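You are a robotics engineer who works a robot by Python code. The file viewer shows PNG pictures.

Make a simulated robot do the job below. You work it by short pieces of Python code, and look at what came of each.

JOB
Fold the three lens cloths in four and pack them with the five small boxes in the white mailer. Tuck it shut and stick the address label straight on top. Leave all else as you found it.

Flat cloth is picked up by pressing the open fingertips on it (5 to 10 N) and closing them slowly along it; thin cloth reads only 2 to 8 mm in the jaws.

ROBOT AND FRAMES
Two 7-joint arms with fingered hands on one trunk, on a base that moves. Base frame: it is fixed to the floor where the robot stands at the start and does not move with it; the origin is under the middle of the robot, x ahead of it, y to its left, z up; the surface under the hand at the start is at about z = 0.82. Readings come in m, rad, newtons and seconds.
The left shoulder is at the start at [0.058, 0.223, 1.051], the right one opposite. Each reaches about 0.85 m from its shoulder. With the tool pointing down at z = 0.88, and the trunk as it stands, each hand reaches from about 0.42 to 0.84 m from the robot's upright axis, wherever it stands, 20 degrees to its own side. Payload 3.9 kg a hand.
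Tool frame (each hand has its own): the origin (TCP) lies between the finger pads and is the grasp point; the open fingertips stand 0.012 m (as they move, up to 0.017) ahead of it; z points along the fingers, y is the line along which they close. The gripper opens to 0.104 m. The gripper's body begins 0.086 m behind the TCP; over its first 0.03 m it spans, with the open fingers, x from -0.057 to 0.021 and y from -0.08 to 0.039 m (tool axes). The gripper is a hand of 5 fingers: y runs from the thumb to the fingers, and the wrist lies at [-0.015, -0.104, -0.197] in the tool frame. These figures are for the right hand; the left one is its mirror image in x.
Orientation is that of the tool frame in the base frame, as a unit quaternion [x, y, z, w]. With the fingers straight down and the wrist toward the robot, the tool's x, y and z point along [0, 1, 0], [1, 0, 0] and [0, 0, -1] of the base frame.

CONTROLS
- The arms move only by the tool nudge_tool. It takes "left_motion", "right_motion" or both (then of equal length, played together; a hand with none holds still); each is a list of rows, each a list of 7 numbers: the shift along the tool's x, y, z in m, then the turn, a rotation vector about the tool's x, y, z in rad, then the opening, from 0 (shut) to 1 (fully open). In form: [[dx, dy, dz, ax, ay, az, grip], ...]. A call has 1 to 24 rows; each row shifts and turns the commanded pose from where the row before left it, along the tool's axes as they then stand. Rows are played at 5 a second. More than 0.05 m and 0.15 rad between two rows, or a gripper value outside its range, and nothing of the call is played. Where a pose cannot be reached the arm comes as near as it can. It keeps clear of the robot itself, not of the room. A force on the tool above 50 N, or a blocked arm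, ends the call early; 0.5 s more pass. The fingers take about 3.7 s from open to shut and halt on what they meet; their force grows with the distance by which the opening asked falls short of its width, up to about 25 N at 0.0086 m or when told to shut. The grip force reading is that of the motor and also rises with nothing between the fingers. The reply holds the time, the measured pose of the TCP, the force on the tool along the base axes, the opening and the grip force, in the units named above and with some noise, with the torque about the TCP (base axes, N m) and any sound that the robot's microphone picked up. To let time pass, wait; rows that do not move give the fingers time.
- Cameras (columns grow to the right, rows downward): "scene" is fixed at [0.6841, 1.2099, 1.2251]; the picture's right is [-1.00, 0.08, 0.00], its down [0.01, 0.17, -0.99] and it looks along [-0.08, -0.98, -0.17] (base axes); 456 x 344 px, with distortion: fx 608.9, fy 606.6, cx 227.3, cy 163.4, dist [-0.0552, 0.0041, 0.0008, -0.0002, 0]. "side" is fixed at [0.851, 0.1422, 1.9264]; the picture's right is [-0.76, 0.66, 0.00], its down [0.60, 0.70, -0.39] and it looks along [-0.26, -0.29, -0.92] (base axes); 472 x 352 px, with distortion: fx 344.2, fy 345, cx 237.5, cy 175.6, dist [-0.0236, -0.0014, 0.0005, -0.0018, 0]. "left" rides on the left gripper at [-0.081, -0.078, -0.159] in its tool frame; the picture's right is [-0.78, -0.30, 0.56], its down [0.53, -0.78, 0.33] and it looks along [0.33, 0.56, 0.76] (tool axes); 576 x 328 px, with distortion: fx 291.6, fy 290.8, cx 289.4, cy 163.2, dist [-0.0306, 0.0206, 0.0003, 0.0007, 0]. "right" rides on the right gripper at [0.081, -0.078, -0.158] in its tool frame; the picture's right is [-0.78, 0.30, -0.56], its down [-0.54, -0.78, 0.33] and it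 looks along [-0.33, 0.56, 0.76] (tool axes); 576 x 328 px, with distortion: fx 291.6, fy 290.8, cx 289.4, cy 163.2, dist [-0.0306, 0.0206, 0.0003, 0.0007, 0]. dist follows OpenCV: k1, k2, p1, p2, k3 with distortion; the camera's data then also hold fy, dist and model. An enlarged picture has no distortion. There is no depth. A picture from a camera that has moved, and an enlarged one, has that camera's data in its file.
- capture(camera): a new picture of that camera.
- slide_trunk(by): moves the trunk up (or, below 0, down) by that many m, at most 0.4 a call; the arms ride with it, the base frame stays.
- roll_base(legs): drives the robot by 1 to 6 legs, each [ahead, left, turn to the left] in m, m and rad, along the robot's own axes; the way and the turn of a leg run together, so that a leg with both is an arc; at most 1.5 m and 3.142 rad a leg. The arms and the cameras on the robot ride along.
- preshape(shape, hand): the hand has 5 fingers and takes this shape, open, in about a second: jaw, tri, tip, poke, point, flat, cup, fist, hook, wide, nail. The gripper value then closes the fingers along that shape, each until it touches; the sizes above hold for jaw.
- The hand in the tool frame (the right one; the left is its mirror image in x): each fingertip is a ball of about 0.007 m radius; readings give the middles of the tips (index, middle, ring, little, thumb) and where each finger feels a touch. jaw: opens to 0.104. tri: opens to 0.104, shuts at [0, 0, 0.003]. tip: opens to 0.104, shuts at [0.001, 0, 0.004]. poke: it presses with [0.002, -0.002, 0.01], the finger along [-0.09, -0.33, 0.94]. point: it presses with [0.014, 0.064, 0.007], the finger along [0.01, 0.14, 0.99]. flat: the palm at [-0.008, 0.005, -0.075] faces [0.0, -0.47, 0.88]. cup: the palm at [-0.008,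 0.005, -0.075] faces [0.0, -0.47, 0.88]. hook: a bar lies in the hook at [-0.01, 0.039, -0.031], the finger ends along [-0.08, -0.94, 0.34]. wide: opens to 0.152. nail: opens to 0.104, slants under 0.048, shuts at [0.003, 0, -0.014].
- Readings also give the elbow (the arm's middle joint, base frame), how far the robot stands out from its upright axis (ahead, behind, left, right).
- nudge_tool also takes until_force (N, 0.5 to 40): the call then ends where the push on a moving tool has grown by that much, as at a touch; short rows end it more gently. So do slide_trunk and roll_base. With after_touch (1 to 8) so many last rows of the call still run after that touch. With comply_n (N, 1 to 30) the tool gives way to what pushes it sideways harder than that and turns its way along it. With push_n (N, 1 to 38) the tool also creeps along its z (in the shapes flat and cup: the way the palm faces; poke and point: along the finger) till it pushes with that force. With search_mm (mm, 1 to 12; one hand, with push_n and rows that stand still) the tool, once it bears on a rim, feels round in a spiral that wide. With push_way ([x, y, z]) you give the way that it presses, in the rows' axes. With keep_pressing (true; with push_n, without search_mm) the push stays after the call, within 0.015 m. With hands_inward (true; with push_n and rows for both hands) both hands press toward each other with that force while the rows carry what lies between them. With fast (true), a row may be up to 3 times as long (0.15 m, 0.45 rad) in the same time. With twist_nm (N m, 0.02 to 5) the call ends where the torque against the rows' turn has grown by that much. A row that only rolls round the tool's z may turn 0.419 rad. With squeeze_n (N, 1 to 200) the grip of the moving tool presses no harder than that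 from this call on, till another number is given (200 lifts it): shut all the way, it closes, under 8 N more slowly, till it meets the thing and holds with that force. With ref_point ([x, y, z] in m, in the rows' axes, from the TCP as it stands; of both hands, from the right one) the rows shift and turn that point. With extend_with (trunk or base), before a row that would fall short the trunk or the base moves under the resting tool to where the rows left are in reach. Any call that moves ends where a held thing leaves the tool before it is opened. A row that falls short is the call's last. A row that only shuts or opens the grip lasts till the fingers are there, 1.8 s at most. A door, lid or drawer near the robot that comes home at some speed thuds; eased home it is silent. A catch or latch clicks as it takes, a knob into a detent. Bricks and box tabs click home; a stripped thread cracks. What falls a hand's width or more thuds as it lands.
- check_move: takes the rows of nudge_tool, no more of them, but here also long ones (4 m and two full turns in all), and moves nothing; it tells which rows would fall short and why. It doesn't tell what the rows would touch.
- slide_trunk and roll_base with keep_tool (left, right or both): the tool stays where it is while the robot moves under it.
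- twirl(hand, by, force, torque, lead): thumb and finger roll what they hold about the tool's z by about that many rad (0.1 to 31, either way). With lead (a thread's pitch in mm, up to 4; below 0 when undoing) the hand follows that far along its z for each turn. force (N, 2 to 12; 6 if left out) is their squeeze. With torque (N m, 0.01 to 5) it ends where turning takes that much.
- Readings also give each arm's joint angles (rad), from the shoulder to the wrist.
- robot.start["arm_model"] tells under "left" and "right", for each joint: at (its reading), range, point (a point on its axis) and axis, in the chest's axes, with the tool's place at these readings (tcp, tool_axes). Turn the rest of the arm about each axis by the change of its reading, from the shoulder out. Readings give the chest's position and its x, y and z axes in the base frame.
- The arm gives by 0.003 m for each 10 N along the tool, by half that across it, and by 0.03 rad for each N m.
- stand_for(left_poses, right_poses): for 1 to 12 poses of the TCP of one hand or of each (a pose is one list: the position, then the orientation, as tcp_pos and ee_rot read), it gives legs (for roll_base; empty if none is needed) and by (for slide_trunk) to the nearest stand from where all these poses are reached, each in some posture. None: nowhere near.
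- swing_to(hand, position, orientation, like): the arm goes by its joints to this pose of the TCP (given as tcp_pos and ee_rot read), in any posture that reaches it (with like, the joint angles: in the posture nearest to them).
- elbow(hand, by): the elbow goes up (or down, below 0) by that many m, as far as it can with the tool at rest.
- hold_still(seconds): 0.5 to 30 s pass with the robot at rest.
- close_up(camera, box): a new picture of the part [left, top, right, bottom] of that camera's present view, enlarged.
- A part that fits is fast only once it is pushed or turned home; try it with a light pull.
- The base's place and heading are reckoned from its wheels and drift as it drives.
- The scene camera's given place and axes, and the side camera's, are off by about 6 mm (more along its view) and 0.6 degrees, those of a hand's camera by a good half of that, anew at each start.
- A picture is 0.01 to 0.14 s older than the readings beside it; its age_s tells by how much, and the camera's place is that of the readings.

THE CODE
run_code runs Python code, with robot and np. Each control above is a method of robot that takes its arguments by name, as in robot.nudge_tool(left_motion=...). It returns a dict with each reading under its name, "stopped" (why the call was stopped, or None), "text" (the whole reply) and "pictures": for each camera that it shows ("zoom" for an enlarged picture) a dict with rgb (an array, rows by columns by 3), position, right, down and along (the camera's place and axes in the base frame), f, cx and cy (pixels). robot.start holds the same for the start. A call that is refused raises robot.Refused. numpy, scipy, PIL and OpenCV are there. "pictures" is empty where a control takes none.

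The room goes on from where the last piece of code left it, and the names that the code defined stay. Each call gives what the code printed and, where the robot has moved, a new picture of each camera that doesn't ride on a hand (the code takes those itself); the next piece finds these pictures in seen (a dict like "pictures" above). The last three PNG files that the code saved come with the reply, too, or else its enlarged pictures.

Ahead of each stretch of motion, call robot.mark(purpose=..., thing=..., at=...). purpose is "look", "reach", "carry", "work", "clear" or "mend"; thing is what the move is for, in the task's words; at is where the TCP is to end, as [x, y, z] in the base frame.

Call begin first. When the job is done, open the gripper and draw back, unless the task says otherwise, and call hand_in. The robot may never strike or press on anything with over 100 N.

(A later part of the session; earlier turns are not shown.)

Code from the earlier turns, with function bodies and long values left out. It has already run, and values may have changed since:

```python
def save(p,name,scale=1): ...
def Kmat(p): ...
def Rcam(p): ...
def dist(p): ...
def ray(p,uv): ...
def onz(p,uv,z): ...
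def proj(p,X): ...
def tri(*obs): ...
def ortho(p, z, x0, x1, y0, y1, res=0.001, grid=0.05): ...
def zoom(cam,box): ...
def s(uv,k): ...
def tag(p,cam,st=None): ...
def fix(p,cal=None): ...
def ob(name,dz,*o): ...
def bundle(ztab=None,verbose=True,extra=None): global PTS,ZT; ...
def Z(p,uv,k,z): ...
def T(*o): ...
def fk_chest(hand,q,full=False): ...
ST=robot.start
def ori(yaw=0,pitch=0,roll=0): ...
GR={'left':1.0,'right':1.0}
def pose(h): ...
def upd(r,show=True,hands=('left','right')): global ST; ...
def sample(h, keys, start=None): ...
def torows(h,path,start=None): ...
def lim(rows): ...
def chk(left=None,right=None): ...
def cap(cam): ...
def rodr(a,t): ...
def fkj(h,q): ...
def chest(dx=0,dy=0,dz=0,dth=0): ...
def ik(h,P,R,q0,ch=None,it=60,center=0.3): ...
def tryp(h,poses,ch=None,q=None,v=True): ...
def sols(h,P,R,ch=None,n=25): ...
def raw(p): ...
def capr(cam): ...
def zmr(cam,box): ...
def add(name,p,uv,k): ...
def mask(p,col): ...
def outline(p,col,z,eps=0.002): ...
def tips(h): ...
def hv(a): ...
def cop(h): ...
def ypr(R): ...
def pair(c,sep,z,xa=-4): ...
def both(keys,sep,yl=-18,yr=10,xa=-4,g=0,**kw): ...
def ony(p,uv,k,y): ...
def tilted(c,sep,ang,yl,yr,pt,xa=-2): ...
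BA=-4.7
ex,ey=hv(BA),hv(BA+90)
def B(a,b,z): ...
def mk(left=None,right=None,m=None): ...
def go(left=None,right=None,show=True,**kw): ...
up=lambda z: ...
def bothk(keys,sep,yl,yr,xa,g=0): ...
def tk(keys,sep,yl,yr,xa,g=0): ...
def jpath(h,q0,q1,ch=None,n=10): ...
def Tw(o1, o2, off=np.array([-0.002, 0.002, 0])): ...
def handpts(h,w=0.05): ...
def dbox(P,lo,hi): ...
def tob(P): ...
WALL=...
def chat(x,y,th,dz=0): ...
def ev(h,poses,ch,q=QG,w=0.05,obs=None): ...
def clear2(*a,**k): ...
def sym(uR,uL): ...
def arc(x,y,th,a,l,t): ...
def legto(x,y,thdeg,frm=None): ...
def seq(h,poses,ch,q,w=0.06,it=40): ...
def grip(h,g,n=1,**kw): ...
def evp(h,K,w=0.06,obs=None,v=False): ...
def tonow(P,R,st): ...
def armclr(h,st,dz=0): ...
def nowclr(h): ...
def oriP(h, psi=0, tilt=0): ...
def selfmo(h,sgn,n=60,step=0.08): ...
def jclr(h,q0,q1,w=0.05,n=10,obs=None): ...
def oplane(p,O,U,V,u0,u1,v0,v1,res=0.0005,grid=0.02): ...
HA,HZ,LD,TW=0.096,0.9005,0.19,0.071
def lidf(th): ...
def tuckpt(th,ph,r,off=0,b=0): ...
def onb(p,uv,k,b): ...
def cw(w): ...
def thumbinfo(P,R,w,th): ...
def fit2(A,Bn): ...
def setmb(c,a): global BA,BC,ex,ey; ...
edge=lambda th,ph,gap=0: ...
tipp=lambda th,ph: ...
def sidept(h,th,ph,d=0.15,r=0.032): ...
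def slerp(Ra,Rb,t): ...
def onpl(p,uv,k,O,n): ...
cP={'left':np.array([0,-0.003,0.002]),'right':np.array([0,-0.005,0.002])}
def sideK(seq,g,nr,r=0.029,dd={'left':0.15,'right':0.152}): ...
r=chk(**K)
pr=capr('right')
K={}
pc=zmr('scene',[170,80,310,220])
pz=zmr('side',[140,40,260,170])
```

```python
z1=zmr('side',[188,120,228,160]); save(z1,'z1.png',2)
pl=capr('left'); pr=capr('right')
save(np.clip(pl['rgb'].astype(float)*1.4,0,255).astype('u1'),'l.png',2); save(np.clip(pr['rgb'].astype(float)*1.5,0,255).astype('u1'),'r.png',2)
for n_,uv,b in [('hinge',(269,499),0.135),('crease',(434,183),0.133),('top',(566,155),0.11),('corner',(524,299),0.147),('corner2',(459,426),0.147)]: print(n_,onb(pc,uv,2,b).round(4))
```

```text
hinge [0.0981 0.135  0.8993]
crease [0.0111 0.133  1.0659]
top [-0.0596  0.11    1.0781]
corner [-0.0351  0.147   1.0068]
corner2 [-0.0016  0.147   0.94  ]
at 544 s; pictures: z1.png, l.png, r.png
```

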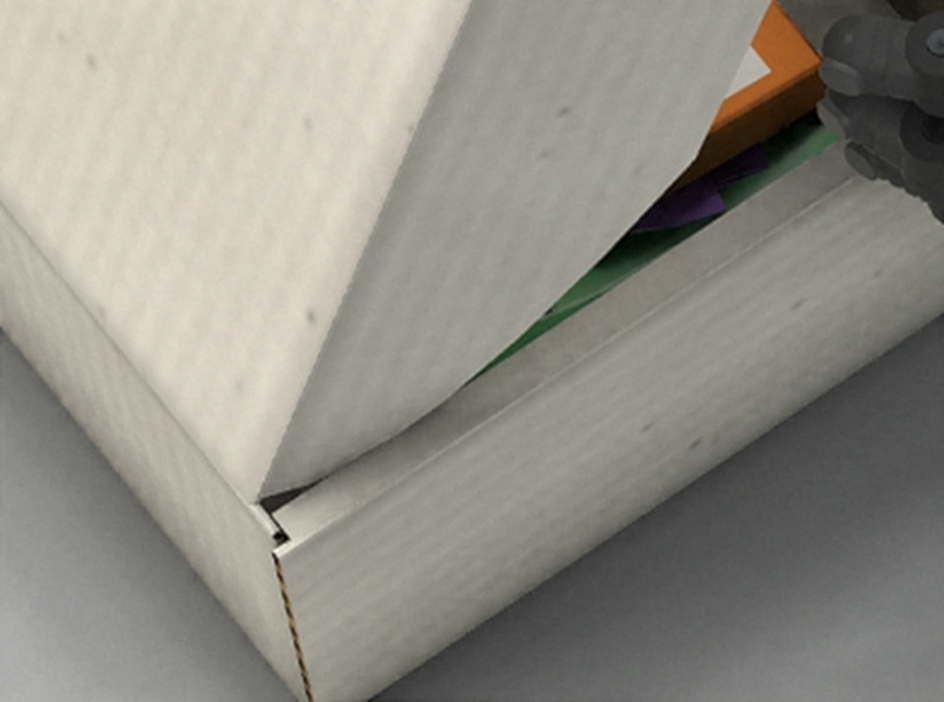

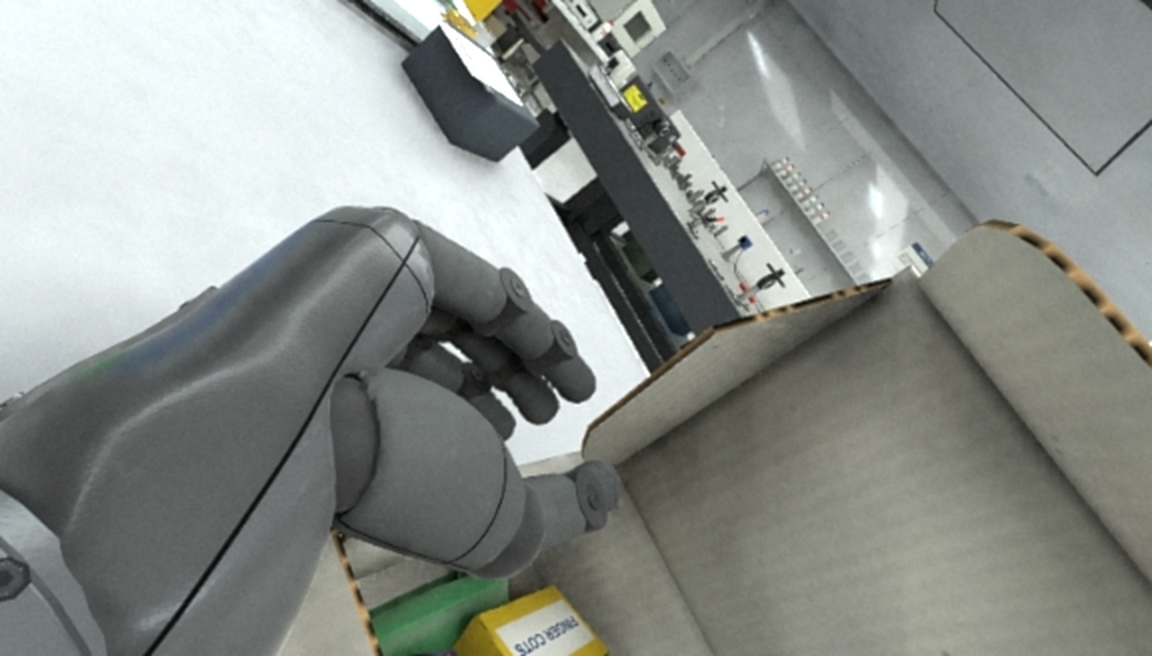

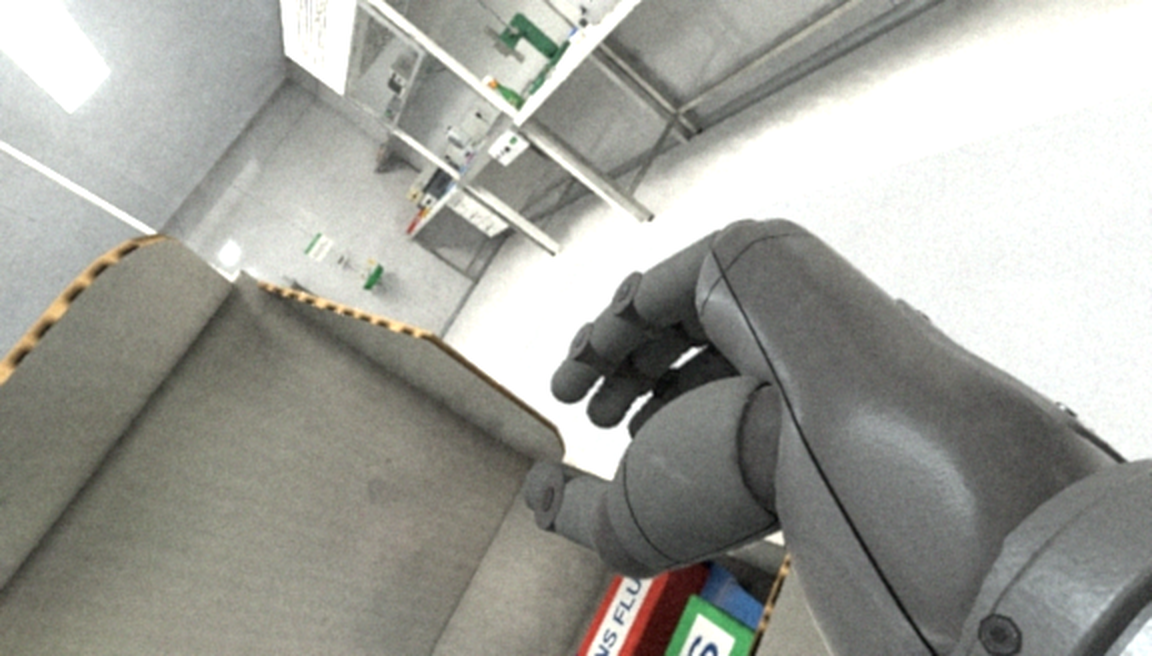

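```python
robot.mark(purpose='mend',thing='side flaps of the white mailer',at=list(sidept('right',62.3,79)))
cP={'left':np.array([0,-0.002,0.002]),'right':np.array([0,-0.003,0.002])}
def side1(h,t,f,ps,r=0.033,d=0.15): return sidept(h,t,f,d=d,r=r)-oriP(h,ps)@cP[h]
K={}
for h,sg in (('left',1),('right',-1)):
    p,R_=pose(h); P1=side1(h,62.3,79,70)
    K[h]=[(3,p+sg*0.01*ey+up(0.035)-0.02*ex,oriP(h,70),0.42),(2,P1-0.03*ex+sg*0.006*ey,oriP(h,70),0.42),(2,P1,oriP(h,70),0.36)]
    print(tob(p).round(3),tob(P1).round(3))
r=chk(**K)
if 'every row is in reach' in r['text']:
    go(**K)
    pz=zmr('side',[140,40,260,170]); save(pz,'z.png',2)
    pr=capr('right'); save(np.clip(pr['rgb'].astype(float)*1.3,0,255).astype('u1'),'r.png',2)
```

```text
[[-0.047  0.137  0.954]] [[-0.004  0.141  1.018]]
[[-0.05  -0.138  0.952]] [[-0.003 -0.142  1.018]]
  rows left 7 max step 0.024 turn 0.009
  rows right 7 max step 0.025 turn 0.010
every row is in reach
left fingertips at the last pose, as now bent (base frame): [[0.529, -0.322, 1.024], [0.529, -0.321, 1.007], [0.526, -0.319, 0.991], [0.515, -0.313, 0.975], [0.514, -0.354, 1.018]]
right fingertips at the last pose, as now bent (base frame): [[0.514, -0.636, 1.024], [0.513, -0.635, 1.007], [0.51, -0.637, 0.99], [0.499, -0.643, 0.975], [0.503, -0.602, 1.018]]
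t 545.7 stopped: None
  > left joints allow a turn about the tool's z of: [6.109, -1.745]
  > right joints allow a turn about the tool's z of: [1.745, -6.283]
   left [ 0.5192 -0.3361  1.0185] F [-1.2, 0.3, -0.2] w 0.0368 gf 0.2
   right [ 0.5047 -0.6192  1.0183] F [-0.7, 1.3, 1.7] w 0.0371 gf 0.0
at 546 s; pictures: scene, side, z.png, r.png
```

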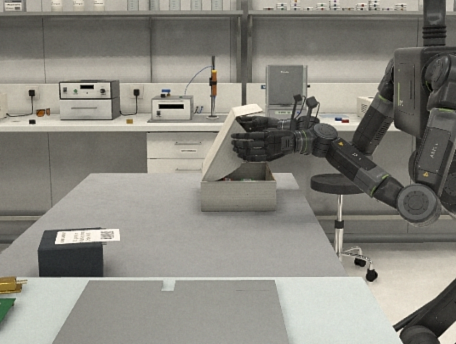

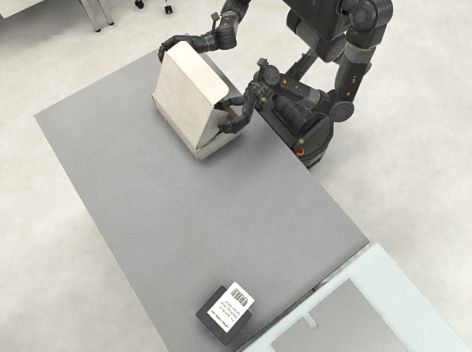

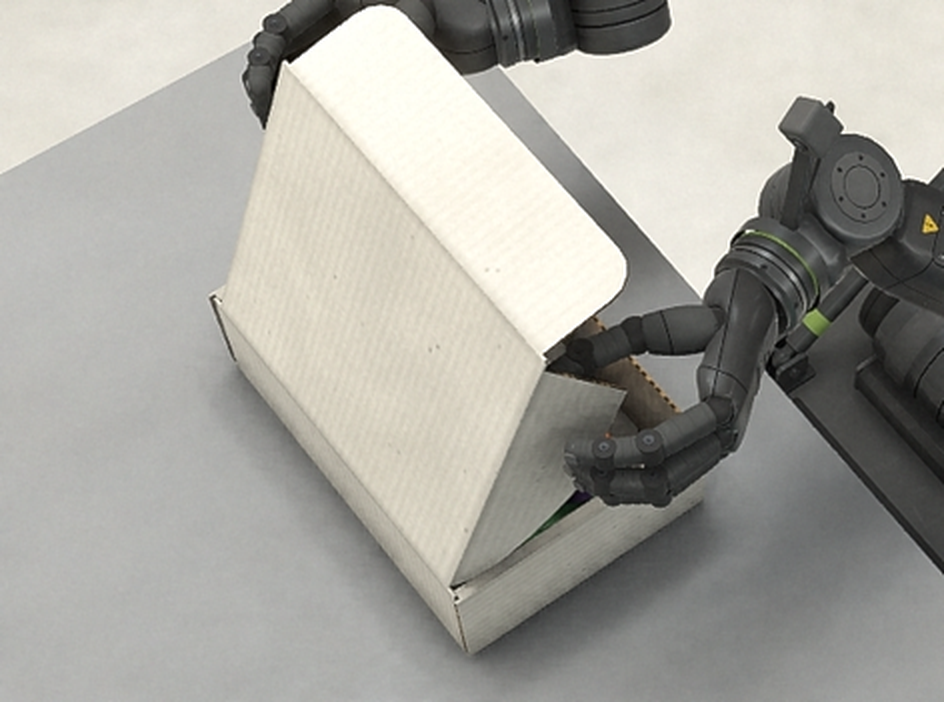

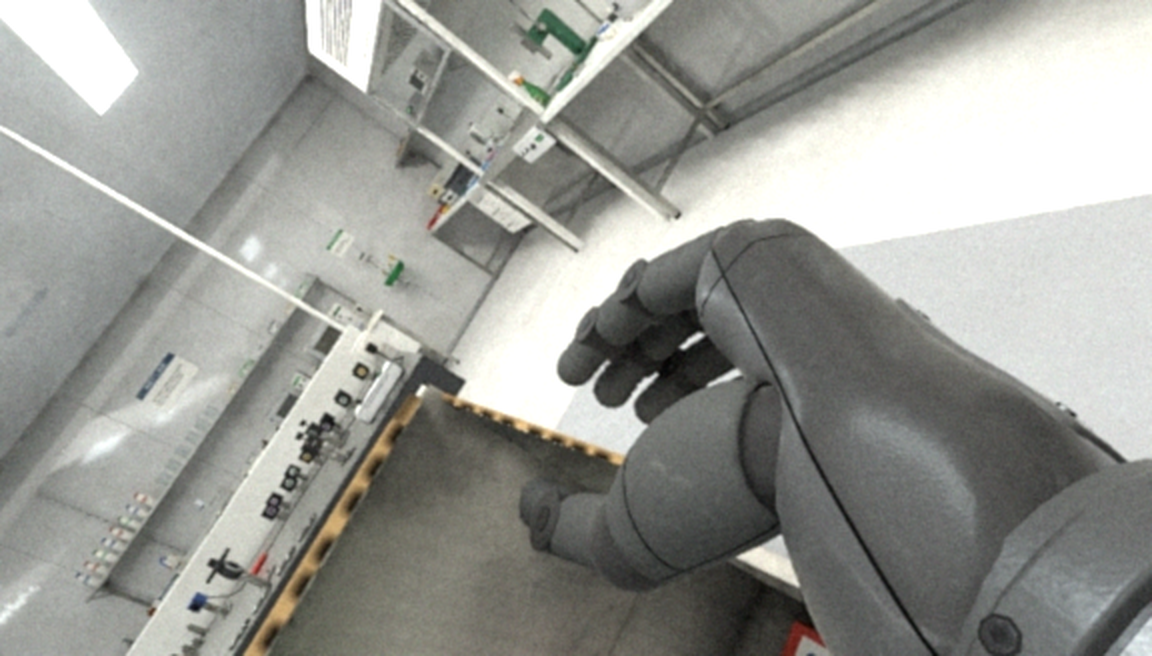

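```python
r=robot.nudge_tool(left_motion=[[0,0,0,0,0,0,0.0]],right_motion=[[0,0,0,0,0,0,0.0]]); GR['left']=GR['right']=0.0; upd(r)
robot.mark(purpose='work',thing='lid of the white mailer',at=list(side1('right',33,95,72)))
K={h:[(2,side1(h,62.5,108,71),oriP(h,71),0.0),(2,side1(h,53,108,72),oriP(h,72),0.0)] for h in ('left','right')}
go(**K)
for h in cP:
    p,R_=pose(h); print(h,tob(p+R_@cP[h]).round(4))
pz=zmr('side',[140,40,260,170]); save(pz,'z.png',2)
pc=zmr('scene',[170,80,310,220]); save(pc,'c.png',2)
pr=capr('right'); save(np.clip(pr['rgb'].astype(float)*1.5,0,255).astype('u1'),'r.png',2)
```

```text
t 548.2 stopped: None
  > left_touch: [[-0.0051, -0.0023, 0.0034], [0.0117, -0.0012, 0.0038], [0.027, -0.0008, 0.0008], [0.0428, -0.003, -0.011], [-0.002, -0.0054, 0.0025]]
  > right_touch: [[0.0052, -0.0052, 0.0024], [-0.011, -0.0033, 0.0052], [-0.0279, -0.0031, 0.0017], -, [-0.0002, -0.0076, 0.001]]
  > left joints allow a turn about the tool's z of: [6.109, -1.745]
  > right joints allow a turn about the tool's z of: [1.745, -6.283]
   left [ 0.5195 -0.3366  1.0183] F [-0.7, -2.2, 0.1] w 0.0011 gf 12.3
   right [ 0.505  -0.6193  1.0185] F [-0.7, 4.0, 1.9] w 0.0021 gf 12.1
t 549.5 stopped: None
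  > left_touch: [[-0.0058, 0.0026, 0.0053], [0.0101, 0.001, 0.0064], [0.0273, -0.0005, 0.0026], -, [-0.0004, -0.0022, 0.0001]]
  > right_touch: [[0.0063, -0.0002, 0.0038], [-0.0132, -0.0001, 0.0069], [-0.0272, -0.0035, 0.0032], -, [0.0005, -0.0157, -0.0228]]
  > left joints allow a turn about the tool's z of: [6.283, -1.396]
  > right joints allow a turn about the tool's z of: [1.396, -6.283]
   left [ 0.5006 -0.3455  1.003 ] F [-0.1, 9.8, 1.6] w 0.0025 gf 12.3
   right [ 0.4883 -0.6081  1.0028] F [-1.1, -8.7, 4.2] w 0.0029 gf 11.8
   off target left [-0.0004  0.006   0.0016] 0.016
   off target right [-0.0001 -0.0063  0.0014] 0.019
left [[-0.02    0.1283  1.003 ]]
right [[-0.0191 -0.1286  1.0028]]
at 549 s; pictures: scene, side, z.png, c.png, r.png
```

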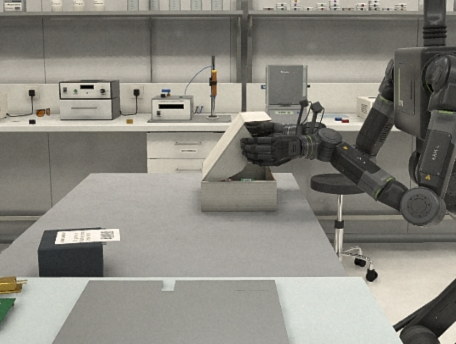

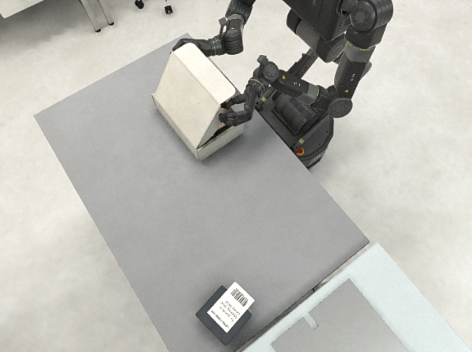

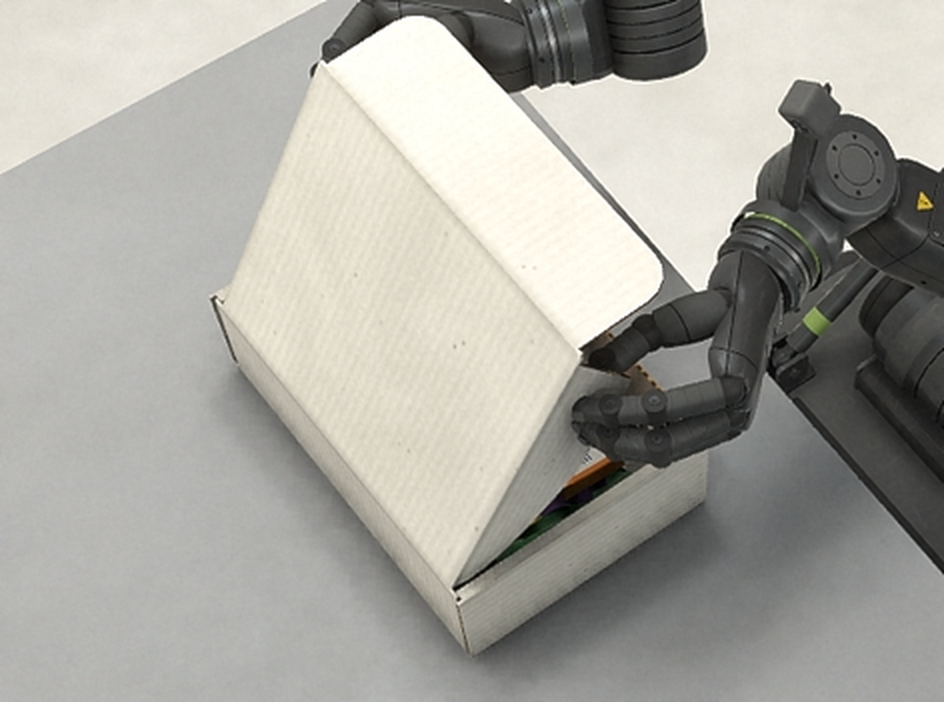

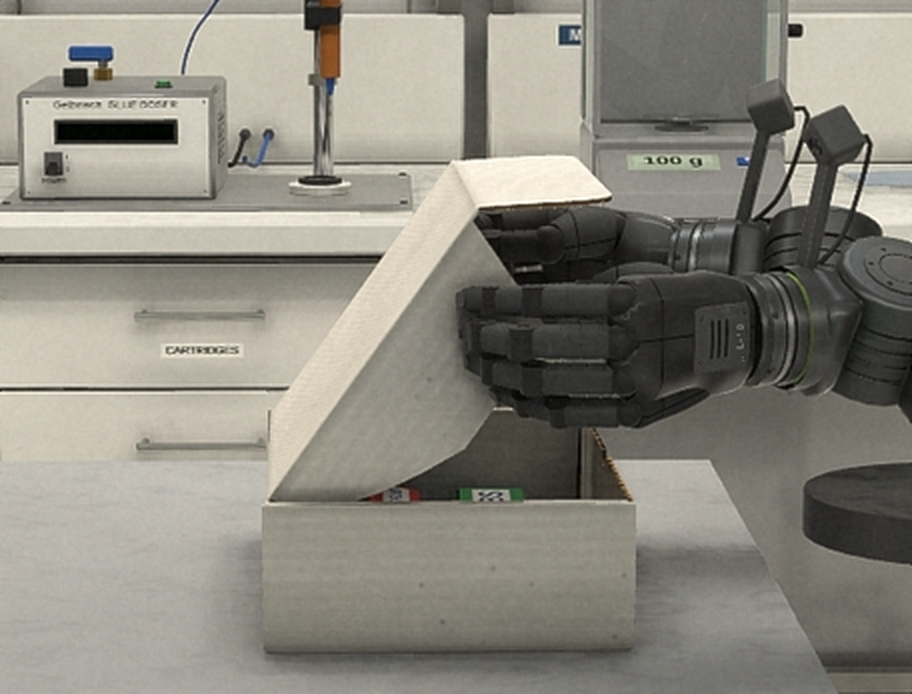

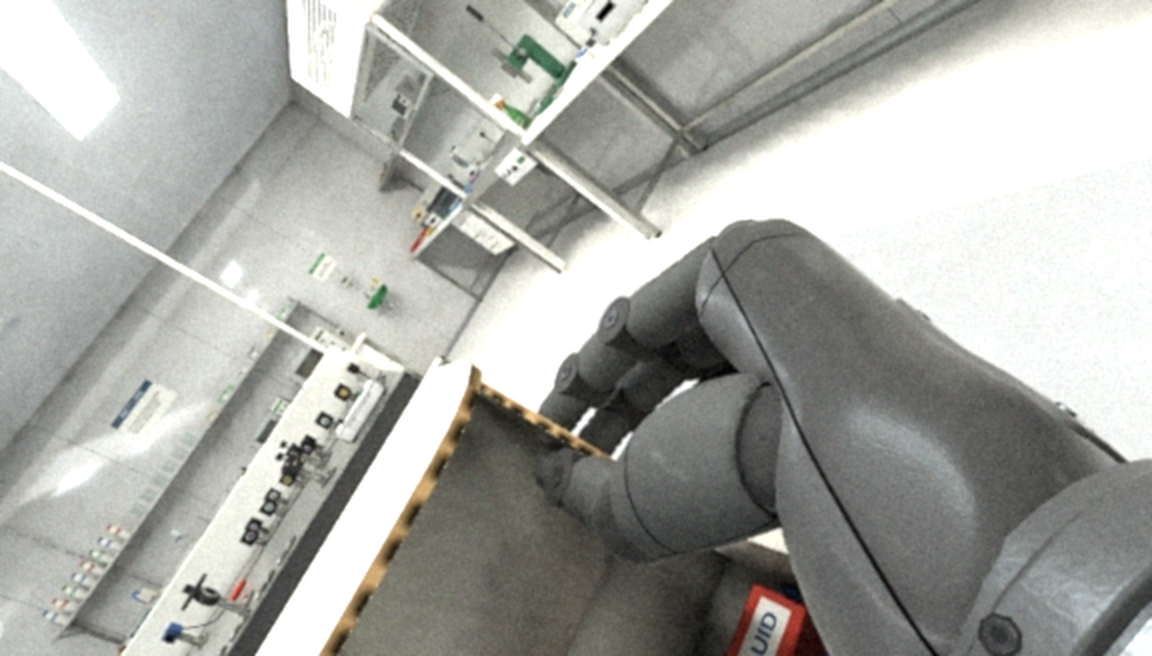

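```python
K={h:[(2,side1(h,42,96,72),oriP(h,72),0.0),(2,side1(h,32.5,92,72),oriP(h,72),0.0),(1,side1(h,32.5,92,72)+sg*0.009*ey+up(0.001),oriP(h,72),0.0)] for h,sg in (('left',1),('right',-1))}
go(**K)
for h in cP:
    p,R_=pose(h); print(h,tob(p+R_@cP[h]).round(4))
pc=zmr('scene',[170,80,310,220]); save(pc,'c.png',2)
def drect(X,O,U,V,lu,lv):
    d=X-O; a=np.clip(d@U,0,lu); b=np.clip(d@V,0,lv); return np.linalg.norm(d-a[:,None]*U-b[:,None]*V,axis=1)
def lidclr(h,P,R,w,th,ph):
    S=handpts(h,w); X=P+S[:,:3]@R.T; r=S[:,3]; u,n=lidf(th); O=B(HA,-0.133,HZ); f=np.radians(ph); t=u*np.cos(f)+n*np.sin(f)
    dl=drect(X,O,u,ey,LD,0.266); dt=drect(X,O+LD*u+0.005*ey,t,ey,TW,0.256); ds=np.minimum(drect(X,O,u,n,0.172,0.07),drect(X,O+0.266*ey,u,n,0.172,0.07))
    dw=min((dbox(tob(X),lo,hi)-r).min() for lo,hi in WALL)
    return [round(float((d-r).min()-0.002),3) for d in (dl,dt,ds)]+[round(float(dw),3)]
def hh(PL,RL,wl,PR,RR,wr):
    A=handpts('left',wl);Bq=handpts('right',wr); XA=PL+A[:,:3]@RL.T; XB=PR+Bq[:,:3]@RR.T
    return round(float((np.linalg.norm(XA[:,None]-XB[None],axis=2)-A[:,3][:,None]-Bq[:,3][None]).min()),3)
def lidpt(th,d,b,off=0.0):
    u,n=lidf(th); return B(HA,b,HZ)+d*u-off*n
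def evl(h,K,th,ph,v=True):
    rows,paths,n=mk(**{h:K},m=1); q=np.array(ST[h+'_joint angles']); o='left' if h=='right' else 'right'; po,Ro_=pose(o)
    for (P,R_,*_),row in zip(paths[h],rows[h]):
        q,e,m,pts=ik(h,P,R_,q,it=30,center=0.1); w=row[6]*0.104
        d=hh(po,Ro_,0.003,P,R_,w) if h=='right' else hh(P,R_,w,po,Ro_,0.003)
        print(tob(P)[0].round(3),'e %.3f m %.2f'%(e,m),lidclr(h,P,R_,w,th,ph),d,q.round(1))
p,RR=pose('right'); Rt=ori(BA+55,-5)
KR=[(3,p,RR,0.22),(1,p-0.045*RR[:,2],RR,0.22),(2,p-0.06*RR[:,2]-0.06*ey+up(0.005),slerp(RR,Rt,0.1),0.2),(5,B(-0.075,-0.215,1.02),slerp(RR,Rt,0.42),0.1),(5,B(-0.02,-0.12,1.045),slerp(RR,Rt,0.75),0.0),(4,lidpt(34.5,0.125,-0.035,0.014)+up(0.02),Rt,0.0)]
evl('right',KR,34.5,52); r=chk(right=KR)
```

```text
t 550.8 stopped: None
  > left_touch: [[-0.0067, -0.0013, 0.0051], [0.0111, -0.0007, 0.004], [0.0268, -0.0003, 0.0018], -, [-0.0001, -0.0055, 0.0005]]
  > right_touch: [[0.0055, -0.0041, 0.0052], [-0.0082, -0.0031, 0.0052], [-0.0285, -0.0038, 0.0017], -, [-0.001, -0.008, 0.0002]]
  > left joints allow a turn about the tool's z of: [4.887, -1.92]
  > right joints allow a turn about the tool's z of: [1.745, -6.109]
   left [ 0.4724 -0.3369  0.9537] F [-1.3, -0.1, 1.6] w 0.0017 gf 12.5
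   right [ 0.4579 -0.6121  0.9539] F [0.5, 3.2, 4.0] w 0.0017 gf 11.5
   off target left [-0.0007 -0.0049 -0.0006] 0.012
   off target right [-0.0008  0.0063 -0.0004] 0.014
left [[-0.0487  0.1354  0.9537]]
right [[-0.0494 -0.1341  0.9539]]
[-0.05  -0.138  0.954] e 0.000 m 0.26 [0.024, 0.014, -0.004, 0.003] 0.111 [ 0.2  0.2 -0.7  2.  -1.1 -1.1  2.7]
[-0.05  -0.138  0.954] e 0.000 m 0.29 [0.024, 0.014, -0.002, 0.004] 0.111 [ 0.1  0.2 -0.6  2.  -1.1 -1.   2.7]
[-0.05  -0.138  0.954] e 0.000 m 0.32 [0.025, 0.014, 0.001, 0.006] 0.111 [ 0.1  0.1 -0.6  2.  -1.1 -1.   2.7]
[-0.05  -0.138  0.954] e 0.000 m 0.34 [0.026, 0.014, 0.004, 0.009] 0.111 [ 0.1  0.1 -0.6  2.  -1.1 -1.   2.7]
[-0.069 -0.142  0.954] e 0.000 m 0.35 [0.038, 0.022, -0.001, 0.013] 0.116 [ 0.   0.1 -0.6  2.  -1.2 -0.9  2.7]
[-0.093 -0.152  0.954] e 0.000 m 0.36 [0.054, 0.021, 0.006, 0.022] 0.129 [-0.   0.1 -0.5  2.1 -1.2 -0.9  2.6]
[-0.101 -0.173  0.955] e 0.000 m 0.35 [0.062, 0.032, 0.021, 0.044] 0.165 [-0.1  0.2 -0.5  2.2 -1.1 -0.9  2.6]
[-0.105 -0.202  0.956] e 0.000 m 0.29 [0.079, 0.056, 0.048, 0.058] 0.208 [-0.1  0.3 -0.4  2.2 -0.9 -0.8  2.5]
[-0.107 -0.217  0.959] e 0.000 m 0.27 [0.089, 0.068, 0.063, 0.069] 0.236 [-0.1  0.4 -0.3  2.2 -0.8 -0.7  2.4]
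[-0.106 -0.217  0.964] e 0.000 m 0.25 [0.088, 0.068, 0.065, 0.073] 0.257 [-0.1  0.5 -0.3  2.3 -0.7 -0.7  2.3]
[-0.102 -0.217  0.975] e 0.000 m 0.23 [0.083, 0.067, 0.068, 0.08] 0.275 [-0.1  0.7 -0.3  2.3 -0.5 -0.7  2.2]
[-0.096 -0.216  0.987] e 0.000 m 0.22 [0.078, 0.067, 0.071, 0.09] 0.288 [ 0.   0.8 -0.3  2.3 -0.4 -0.7  2.2]
[-0.09  -0.216  1.   ] e 0.000 m 0.23 [0.073, 0.067, 0.073, 0.101] 0.298 [ 0.1  0.9 -0.4  2.3 -0.2 -0.6  2.1]
[-0.082 -0.215  1.012] e 0.000 m 0.26 [0.07, 0.069, 0.075, 0.111] 0.304 [ 0.3  1.1 -0.5  2.3 -0.  -0.6  2. ]
[-0.075 -0.215  1.02 ] e 0.000 m 0.30 [0.069, 0.071, 0.075, 0.119] 0.31 [ 0.5  1.2 -0.6  2.2  0.2 -0.5  1.8]
[-0.067 -0.21   1.026] e 0.000 m 0.35 [0.064, 0.068, 0.071, 0.123] 0.311 [ 0.7  1.2 -0.8  2.2  0.4 -0.5  1.6]
[-0.057 -0.197  1.032] e 0.000 m 0.41 [0.053, 0.058, 0.06, 0.123] 0.306 [ 1.   1.2 -1.   2.1  0.7 -0.5  1.3]
[-0.047 -0.179  1.037] e 0.000 m 0.48 [0.04, 0.045, 0.046, 0.124] 0.292 [ 1.2  1.1 -1.1  2.   1.  -0.5  1. ]
[-0.036 -0.159  1.041] e 0.000 m 0.56 [0.03, 0.033, 0.035, 0.125] 0.275 [ 1.3  1.  -1.2  2.   1.1 -0.6  0.8]
[-0.027 -0.138  1.044] e 0.000 m 0.65 [0.029, 0.031, 0.032, 0.127] 0.258 [ 1.4  0.9 -1.2  1.9  1.3 -0.7  0.6]
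[-0.02  -0.12   1.045] e 0.000 m 0.74 [0.035, 0.036, 0.036, 0.13] 0.241 [ 1.4  0.8 -1.3  1.8  1.4 -0.8  0.5]
[-0.014 -0.103  1.043] e 0.000 m 0.83 [0.036, 0.039, 0.043, 0.13] 0.226 [ 1.5  0.7 -1.3  1.7  1.4 -0.9  0.4]
[-0.009 -0.087  1.037] e 0.000 m 0.92 [0.035, 0.04, 0.051, 0.129] 0.209 [ 1.5  0.6 -1.3  1.6  1.5 -1.   0.2]
[-0.005 -0.07   1.028] e 0.000 m 0.95 [0.031, 0.041, 0.06, 0.127] 0.19 [ 1.5  0.6 -1.3  1.5  1.5 -1.1  0.1]
[-0.002 -0.052  1.016] e 0.000 m 0.85 [0.024, 0.043, 0.071, 0.126] 0.171 [ 1.6  0.5 -1.3  1.4  1.5 -1.1  0. ]
[ 0.001 -0.035  1.003] e 0.000 m 0.75 [0.015, 0.044, 0.081, 0.113] 0.149 [ 1.6  0.3 -1.4  1.3  1.5 -1.2 -0.1]
  rows right 20 max step 0.045 turn 0.169
every row is in reach
right fingertips at the last pose, as now bent (base frame): [[0.51, -0.508, 1.0], [0.522, -0.516, 0.997], [0.538, -0.528, 1.0], [0.55, -0.536, 1.013], [0.506, -0.523, 1.0]]
at 551 s; pictures: scene, side, c.png
```

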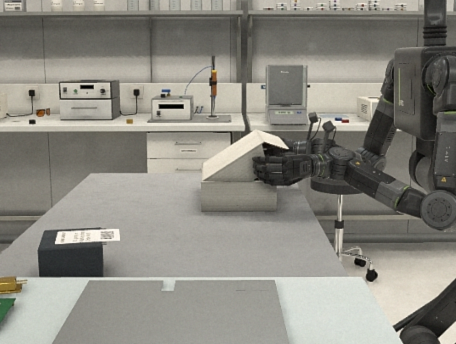

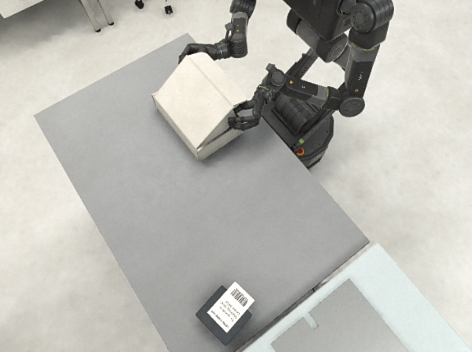

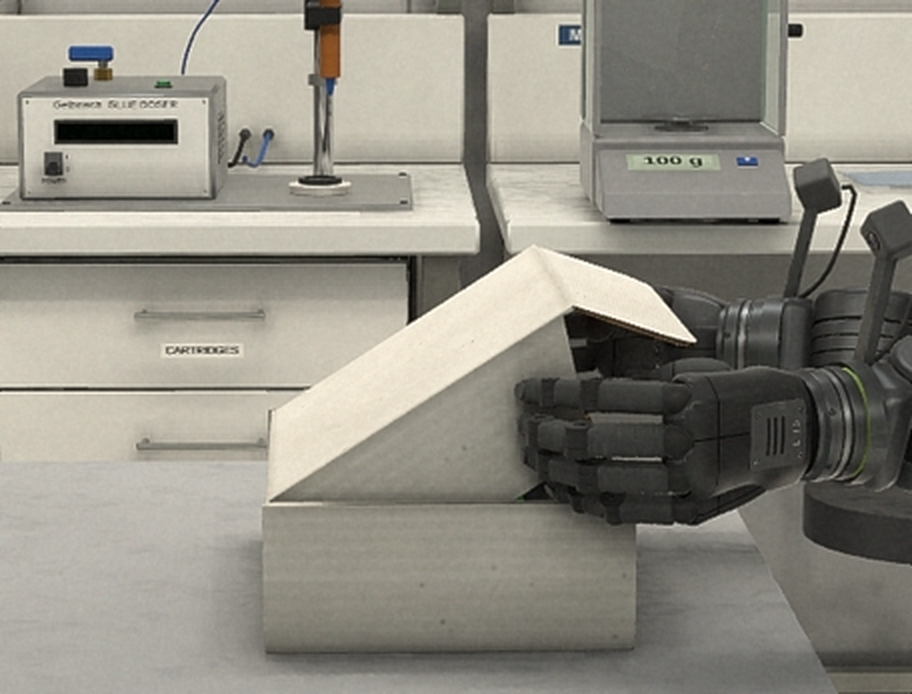

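```python
for n_,uv,b in [('hinge',(271,500),0.135),('crease',(573,307),0.133),('top',(696,343),0.11)]: print(n_,onb(pc,uv,2,b).round(4))
robot.mark(purpose='reach',thing='lid of the white mailer',at=list(lidpt(32.7,0.125,-0.035,0.014)))
KR=[(3,p,RR,0.25),(1,p-0.04*ex-0.002*ey,RR,0.25),(2,p-0.055*ex-0.07*ey+up(0.006),slerp(RR,Rt,0.1),0.2),(5,B(-0.075,-0.212,1.02),slerp(RR,Rt,0.42),0.1),(5,B(-0.02,-0.12,1.045),slerp(RR,Rt,0.75),0.0),(4,lidpt(32.7,0.125,-0.035,0.014)+up(0.012),Rt,0.0)]
go(right=KR); print(ST['right_joint angles'],ST['right_fingertips'],ST['left_ft_force'])
pc=zmr('scene',[170,80,310,220]); save(pc,'c.png',2)
pz=zmr('side',[140,40,260,170]); save(pz,'z.png',2)
```

```text
hinge [0.097  0.135  0.8987]
crease [-0.062   0.133   1.0005]
top [-0.1301  0.11    0.9774]
t 559.6 stopped: None
  > left_touch: [[-0.0049, -0.0008, 0.0054], [0.011, -0.0009, 0.0045], [0.0267, -0.0014, 0.0027], -, [-0.0016, -0.0056, 0.0005]]
  > right joints allow a turn about the tool's z of: [2.443, -1.047]
   right [ 0.5117 -0.5128  0.9906] F [0.1, -0.1, -0.2] w 0.0 gf 2.9
[1.703, 0.367, -1.627, 1.311, 1.698, -1.016, -0.066] [[0.0073, 0.0057, 0.0043], [-0.0107, 0.004, 0.004], [-0.0278, 0.0037, -0.0001], [-0.0432, 0.0058, -0.0123], [0.0007, -0.0048, 0.0029]] [-1.7, 0.8, 2.7]
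at 560 s; pictures: scene, side, c.png, z.png
```

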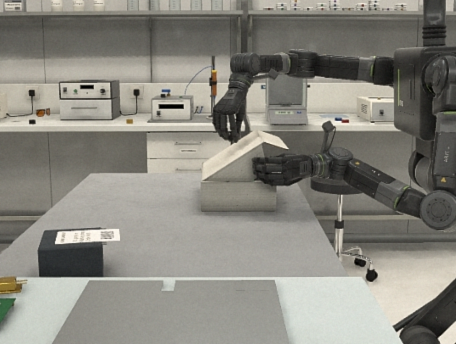

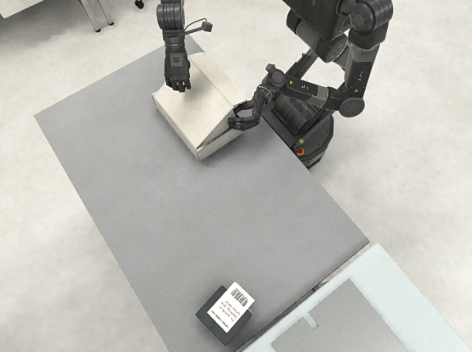

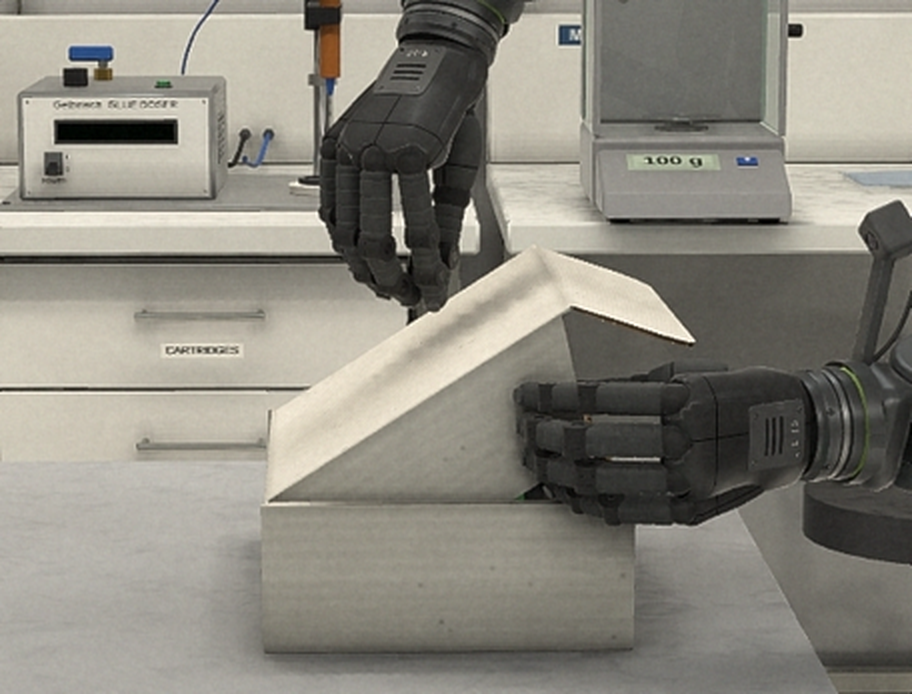

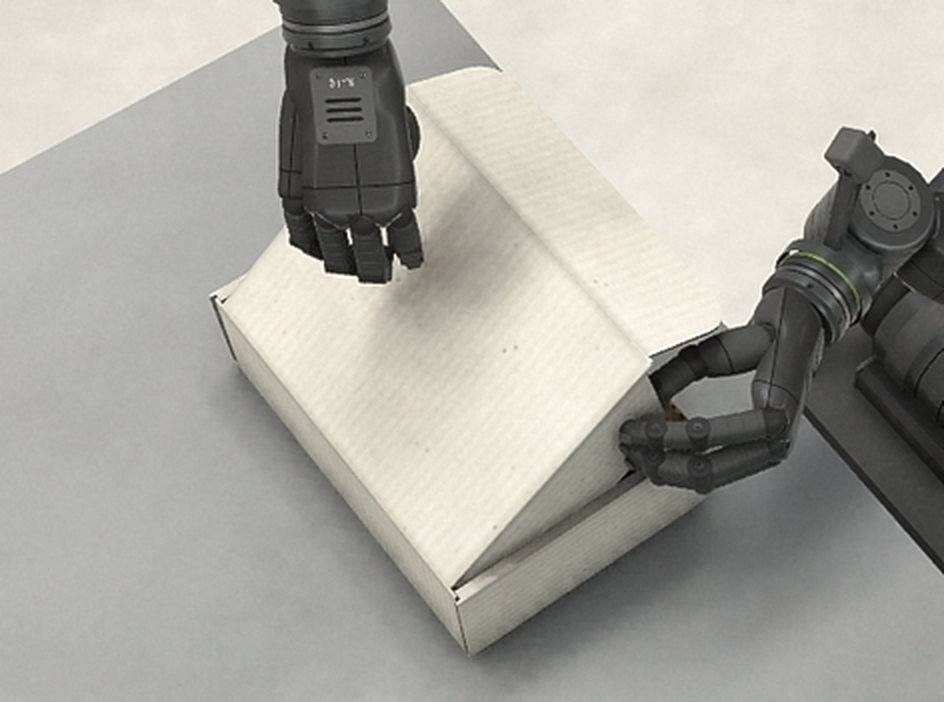

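```python
p,R_=pose('right')
r=go(right=[(4,p-up(0.018),R_,0.0)],until_force=2.0)
p,R_=pose('right'); print(tob(p).round(4),ST['left_ft_force'])
pl_,RL=pose('left'); RtL=ori(BA-15,30)
cF=np.array([0.0,0.0,0.004])
def tuckL(th,ph,R,r=0.048,gap=0.0,b=0.005): return tuckpt(th,ph,r,0.002+0.012+gap,b)-R@cF
KL=[(3,pl_,RL,0.25),(1,pl_-0.04*ex+0.002*ey,RL,0.25),(2,pl_-0.06*ex+0.065*ey+up(0.008),slerp(RL,RtL,0.12),0.2),(4,B(-0.135,0.19,1.02),slerp(RL,RtL,0.5),0.1),(4,B(-0.125,0.07,1.04),slerp(RL,RtL,0.9),0.0),(2,tuckL(32.7,52,RtL,gap=0.012),RtL,0.0)]
evl('left',KL,32.7,52); r=chk(left=KL)
```

```text
t 561.1 stopped: stopped in row 4 (right hand): the force on the tool changed by as much as was asked; the commanded pose now lies on the row's line, as far along as the tool got
  > left_touch: [[-0.0063, -0.0015, 0.0055], [0.0111, -0.0012, 0.0041], [0.0286, -0.0007, 0.0021], -, [-0.0013, -0.005, 0.0012]]
  > right joints allow a turn about the tool's z of: [2.443, -1.047]
  > stopped in row 4 (right hand): the force on the tool changed by as much as was asked; the commanded pose now lies on the row's line, as far along as the tool got
   right [ 0.5119 -0.5119  0.9768] F [0.4, 0.2, 0.0] w 0.0 gf 2.6
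   off target right [0.0002 0.0009 0.0042] 0.002
[[-0.0015 -0.0348  0.9768]] [-0.9, 0.4, 0.6]
[-0.049  0.138  0.953] e 0.000 m 0.29 [0.02, 0.008, -0.004, 0.002] 0.136 [ 0.1  0.2 -0.5  2.  -1.1 -1.   2.7]
[-0.049  0.138  0.953] e 0.000 m 0.32 [0.021, 0.008, -0.001, 0.005] 0.134 [ 0.1  0.2 -0.5  2.  -1.1 -1.   2.7]
[-0.049  0.138  0.953] e 0.000 m 0.34 [0.022, 0.008, 0.002, 0.007] 0.132 [ 0.   0.2 -0.5  2.  -1.1 -0.9  2.7]
[-0.049  0.138  0.953] e 0.000 m 0.36 [0.024, 0.008, 0.005, 0.01] 0.13 [ 0.   0.1 -0.5  2.  -1.1 -0.9  2.6]
[-0.067  0.138  0.953] e 0.000 m 0.36 [0.031, 0.015, 0.005, 0.01] 0.138 [-0.   0.1 -0.4  2.1 -1.2 -0.9  2.6]
[-0.089  0.14   0.953] e 0.000 m 0.36 [0.042, 0.014, 0.01, 0.012] 0.152 [-0.1  0.1 -0.5  2.1 -1.2 -0.9  2.6]
[-0.097  0.157  0.954] e 0.000 m 0.32 [0.052, 0.017, 0.012, 0.032] 0.171 [-0.1  0.2 -0.4  2.2 -1.1 -0.9  2.6]
[-0.104  0.187  0.957] e 0.000 m 0.26 [0.064, 0.037, 0.035, 0.05] 0.198 [-0.2  0.3 -0.3  2.3 -1.  -0.8  2.5]
[-0.109  0.203  0.961] e 0.000 m 0.22 [0.074, 0.052, 0.052, 0.062] 0.214 [-0.2  0.3 -0.3  2.3 -0.9 -0.8  2.4]
[-0.116  0.202  0.969] e 0.000 m 0.16 [0.076, 0.05, 0.058, 0.069] 0.217 [-0.2  0.4 -0.3  2.3 -0.8 -0.8  2.3]
[-0.122  0.2    0.982] e 0.000 m 0.10 [0.077, 0.047, 0.067, 0.081] 0.219 [-0.2  0.5 -0.3  2.4 -0.7 -0.8  2.2]
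[-0.129  0.197  0.997] e 0.000 m 0.03 [0.078, 0.047, 0.077, 0.094] 0.221 [-0.2  0.7 -0.3  2.5 -0.6 -0.9  2. ]
[-0.133  0.194  1.011] e 0.016 m 0.00 [0.078, 0.05, 0.085, 0.107] 0.222 [-0.1  0.8 -0.3  2.5 -0.5 -1.   1.9]
[-0.135  0.19   1.02 ] e 0.036 m 0.00 [0.078, 0.052, 0.09, 0.115] 0.22 [-0.1  0.9 -0.3  2.5 -0.4 -1.   1.8]
[-0.134  0.178  1.026] e 0.046 m 0.00 [0.071, 0.048, 0.086, 0.117] 0.209 [ 0.   0.9 -0.3  2.5 -0.2 -1.1  1.7]
[-0.132  0.156  1.031] e 0.050 m 0.00 [0.061, 0.038, 0.078, 0.119] 0.187 [ 0.2  0.9 -0.5  2.5 -0.1 -1.2  1.5]
[-0.13   0.127  1.036] e 0.043 m 0.00 [0.055, 0.036, 0.072, 0.122] 0.155 [ 0.4  0.8 -0.6  2.5 -0.  -1.3  1.3]
[-0.127  0.096  1.039] e 0.024 m 0.00 [0.053, 0.038, 0.072, 0.125] 0.119 [ 0.6  0.7 -0.7  2.5  0.  -1.4  1.2]
[-0.125  0.07   1.04 ] e 0.000 m 0.00 [0.053, 0.039, 0.079, 0.126] 0.087 [ 0.8  0.6 -0.8  2.5  0.1 -1.6  1.1]
[-0.123  0.048  1.036] e 0.000 m 0.04 [0.05, 0.035, 0.084, 0.122] 0.067 [ 0.8  0.6 -0.9  2.5  0.1 -1.6  1. ]
[-0.121  0.026  1.027] e 0.000 m 0.09 [0.043, 0.026, 0.091, 0.113] 0.05 [ 0.9  0.5 -0.9  2.4  0.1 -1.6  1. ]
[-0.12   0.006  1.015] e 0.000 m 0.15 [0.036, 0.014, 0.101, 0.101] 0.037 [ 0.9  0.4 -1.   2.4  0.1 -1.7  1. ]
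  rows left 16 max step 0.040 turn 0.179
left hand would fall short: row 9, 10, 11, 12, 13, 14, 15, 16 (row 9: joint 4 at its end (1 is at the shoulder); short by 0.005 m and 0.035 rad; another posture of the arm reaches the last pose; with extend_with the robot looks for a place from which the rows are in reach)
left fingertips at the last pose, as now bent (base frame): [[0.397, -0.473, 1.015], [0.403, -0.457, 1.016], [0.407, -0.44, 1.018], [0.405, -0.423, 1.027], [0.388, -0.463, 1.008]]
at 561 s; pictures: scene, side
```

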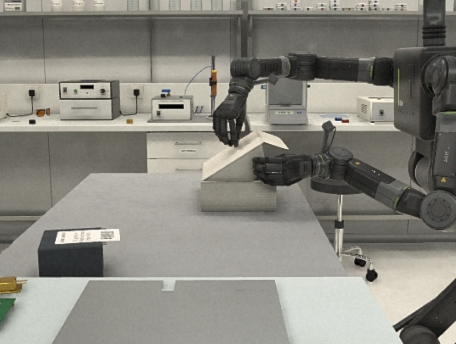

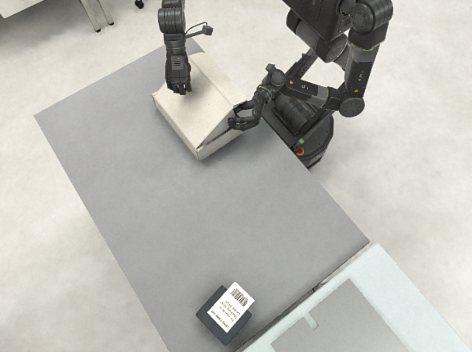

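```python
RtL=ori(BA-18,42)
KL=[(3,pl_,RL,0.25),(1,pl_-0.042*ex+0.002*ey,RL,0.25),(2,B(-0.155,0.115,0.958),slerp(RL,RtL,0.08),0.15),(4,B(-0.162,0.045,0.99),slerp(RL,RtL,0.5),0.0),(3,B(-0.14,0.01,1.022),slerp(RL,RtL,0.88),0.0),(1,tuckL(32,52,RtL,gap=0.012),RtL,0.0)]
evl('left',KL,32,52); r=chk(left=KL)
```

```text
[-0.049  0.138  0.953] e 0.000 m 0.29 [0.018, 0.005, -0.005, 0.002] 0.136 [ 0.1  0.2 -0.5  2.  -1.1 -1.   2.7]
[-0.049  0.138  0.953] e 0.000 m 0.32 [0.019, 0.005, -0.002, 0.004] 0.135 [ 0.1  0.2 -0.5  2.  -1.1 -1.   2.7]
[-0.049  0.138  0.953] e 0.000 m 0.34 [0.02, 0.005, 0.0, 0.006] 0.133 [ 0.   0.2 -0.5  2.  -1.1 -0.9  2.7]
[-0.049  0.138  0.953] e 0.000 m 0.36 [0.021, 0.005, 0.003, 0.008] 0.131 [ 0.   0.1 -0.5  2.  -1.1 -0.9  2.6]
[-0.049  0.138  0.953] e 0.000 m 0.37 [0.022, 0.005, 0.005, 0.01] 0.13 [ 0.   0.1 -0.4  2.  -1.1 -0.9  2.6]
[-0.065  0.139  0.953] e 0.000 m 0.37 [0.029, 0.011, 0.004, 0.011] 0.138 [-0.   0.1 -0.4  2.1 -1.2 -0.9  2.6]
[-0.091  0.14   0.953] e 0.000 m 0.36 [0.041, 0.011, 0.012, 0.012] 0.153 [-0.1  0.1 -0.4  2.1 -1.2 -0.9  2.6]
[-0.117  0.135  0.954] e 0.000 m 0.31 [0.052, 0.015, 0.02, 0.022] 0.167 [-0.2  0.1 -0.5  2.2 -1.3 -0.9  2.6]
[-0.142  0.125  0.956] e 0.000 m 0.26 [0.068, 0.009, 0.039, 0.04] 0.18 [-0.2  0.1 -0.5  2.3 -1.3 -0.9  2.6]
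[-0.155  0.115  0.958] e 0.000 m 0.23 [0.079, 0.009, 0.052, 0.053] 0.184 [-0.3  0.2 -0.6  2.3 -1.3 -0.9  2.6]
[-0.158  0.105  0.961] e 0.000 m 0.21 [0.08, 0.009, 0.057, 0.058] 0.181 [-0.3  0.2 -0.6  2.3 -1.3 -0.9  2.5]
[-0.16   0.093  0.966] e 0.000 m 0.19 [0.081, 0.01, 0.062, 0.063] 0.177 [-0.2  0.2 -0.6  2.3 -1.3 -0.9  2.3]
[-0.161  0.08   0.971] e 0.000 m 0.17 [0.081, 0.012, 0.069, 0.069] 0.171 [-0.2  0.3 -0.7  2.3 -1.2 -0.9  2.2]
[-0.162  0.067  0.978] e 0.000 m 0.14 [0.081, 0.013, 0.077, 0.074] 0.164 [-0.1  0.3 -0.7  2.4 -1.2 -0.9  2. ]
[-0.162  0.055  0.984] e 0.000 m 0.12 [0.081, 0.013, 0.083, 0.08] 0.152 [-0.1  0.3 -0.7  2.4 -1.1 -1.   1.9]
[-0.162  0.045  0.99 ] e 0.000 m 0.09 [0.081, 0.015, 0.089, 0.086] 0.139 [-0.   0.3 -0.8  2.4 -1.  -1.   1.7]
[-0.16   0.036  0.997] e 0.000 m 0.07 [0.078, 0.014, 0.095, 0.093] 0.124 [ 0.   0.3 -0.8  2.4 -0.9 -1.1  1.5]
[-0.157  0.028  1.005] e 0.000 m 0.04 [0.074, 0.017, 0.101, 0.1] 0.106 [ 0.1  0.3 -0.8  2.5 -0.8 -1.1  1.3]
[-0.152  0.02   1.014] e 0.000 m 0.03 [0.069, 0.023, 0.105, 0.107] 0.088 [ 0.2  0.4 -0.8  2.5 -0.7 -1.2  1.2]
[-0.146  0.014  1.02 ] e 0.000 m 0.03 [0.063, 0.028, 0.108, 0.112] 0.073 [ 0.3  0.4 -0.8  2.5 -0.5 -1.3  1. ]
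[-0.14   0.01   1.022] e 0.000 m 0.04 [0.058, 0.028, 0.109, 0.112] 0.061 [ 0.4  0.4 -0.9  2.5 -0.4 -1.3  0.9]
[-0.132  0.007  1.019] e 0.000 m 0.07 [0.049, 0.023, 0.106, 0.107] 0.056 [ 0.5  0.4 -0.9  2.4 -0.3 -1.3  0.9]
[-0.122  0.006  1.012] e 0.000 m 0.10 [0.037, 0.013, 0.101, 0.097] 0.055 [ 0.5  0.4 -0.9  2.4 -0.2 -1.4  0.8]
  rows left 14 max step 0.042 turn 0.219
every row is in reach
left fingertips at the last pose, as now bent (base frame): [[0.395, -0.472, 1.013], [0.401, -0.456, 1.014], [0.406, -0.44, 1.015], [0.403, -0.423, 1.023], [0.388, -0.463, 1.003]]
at 561 s; pictures: scene, side
```

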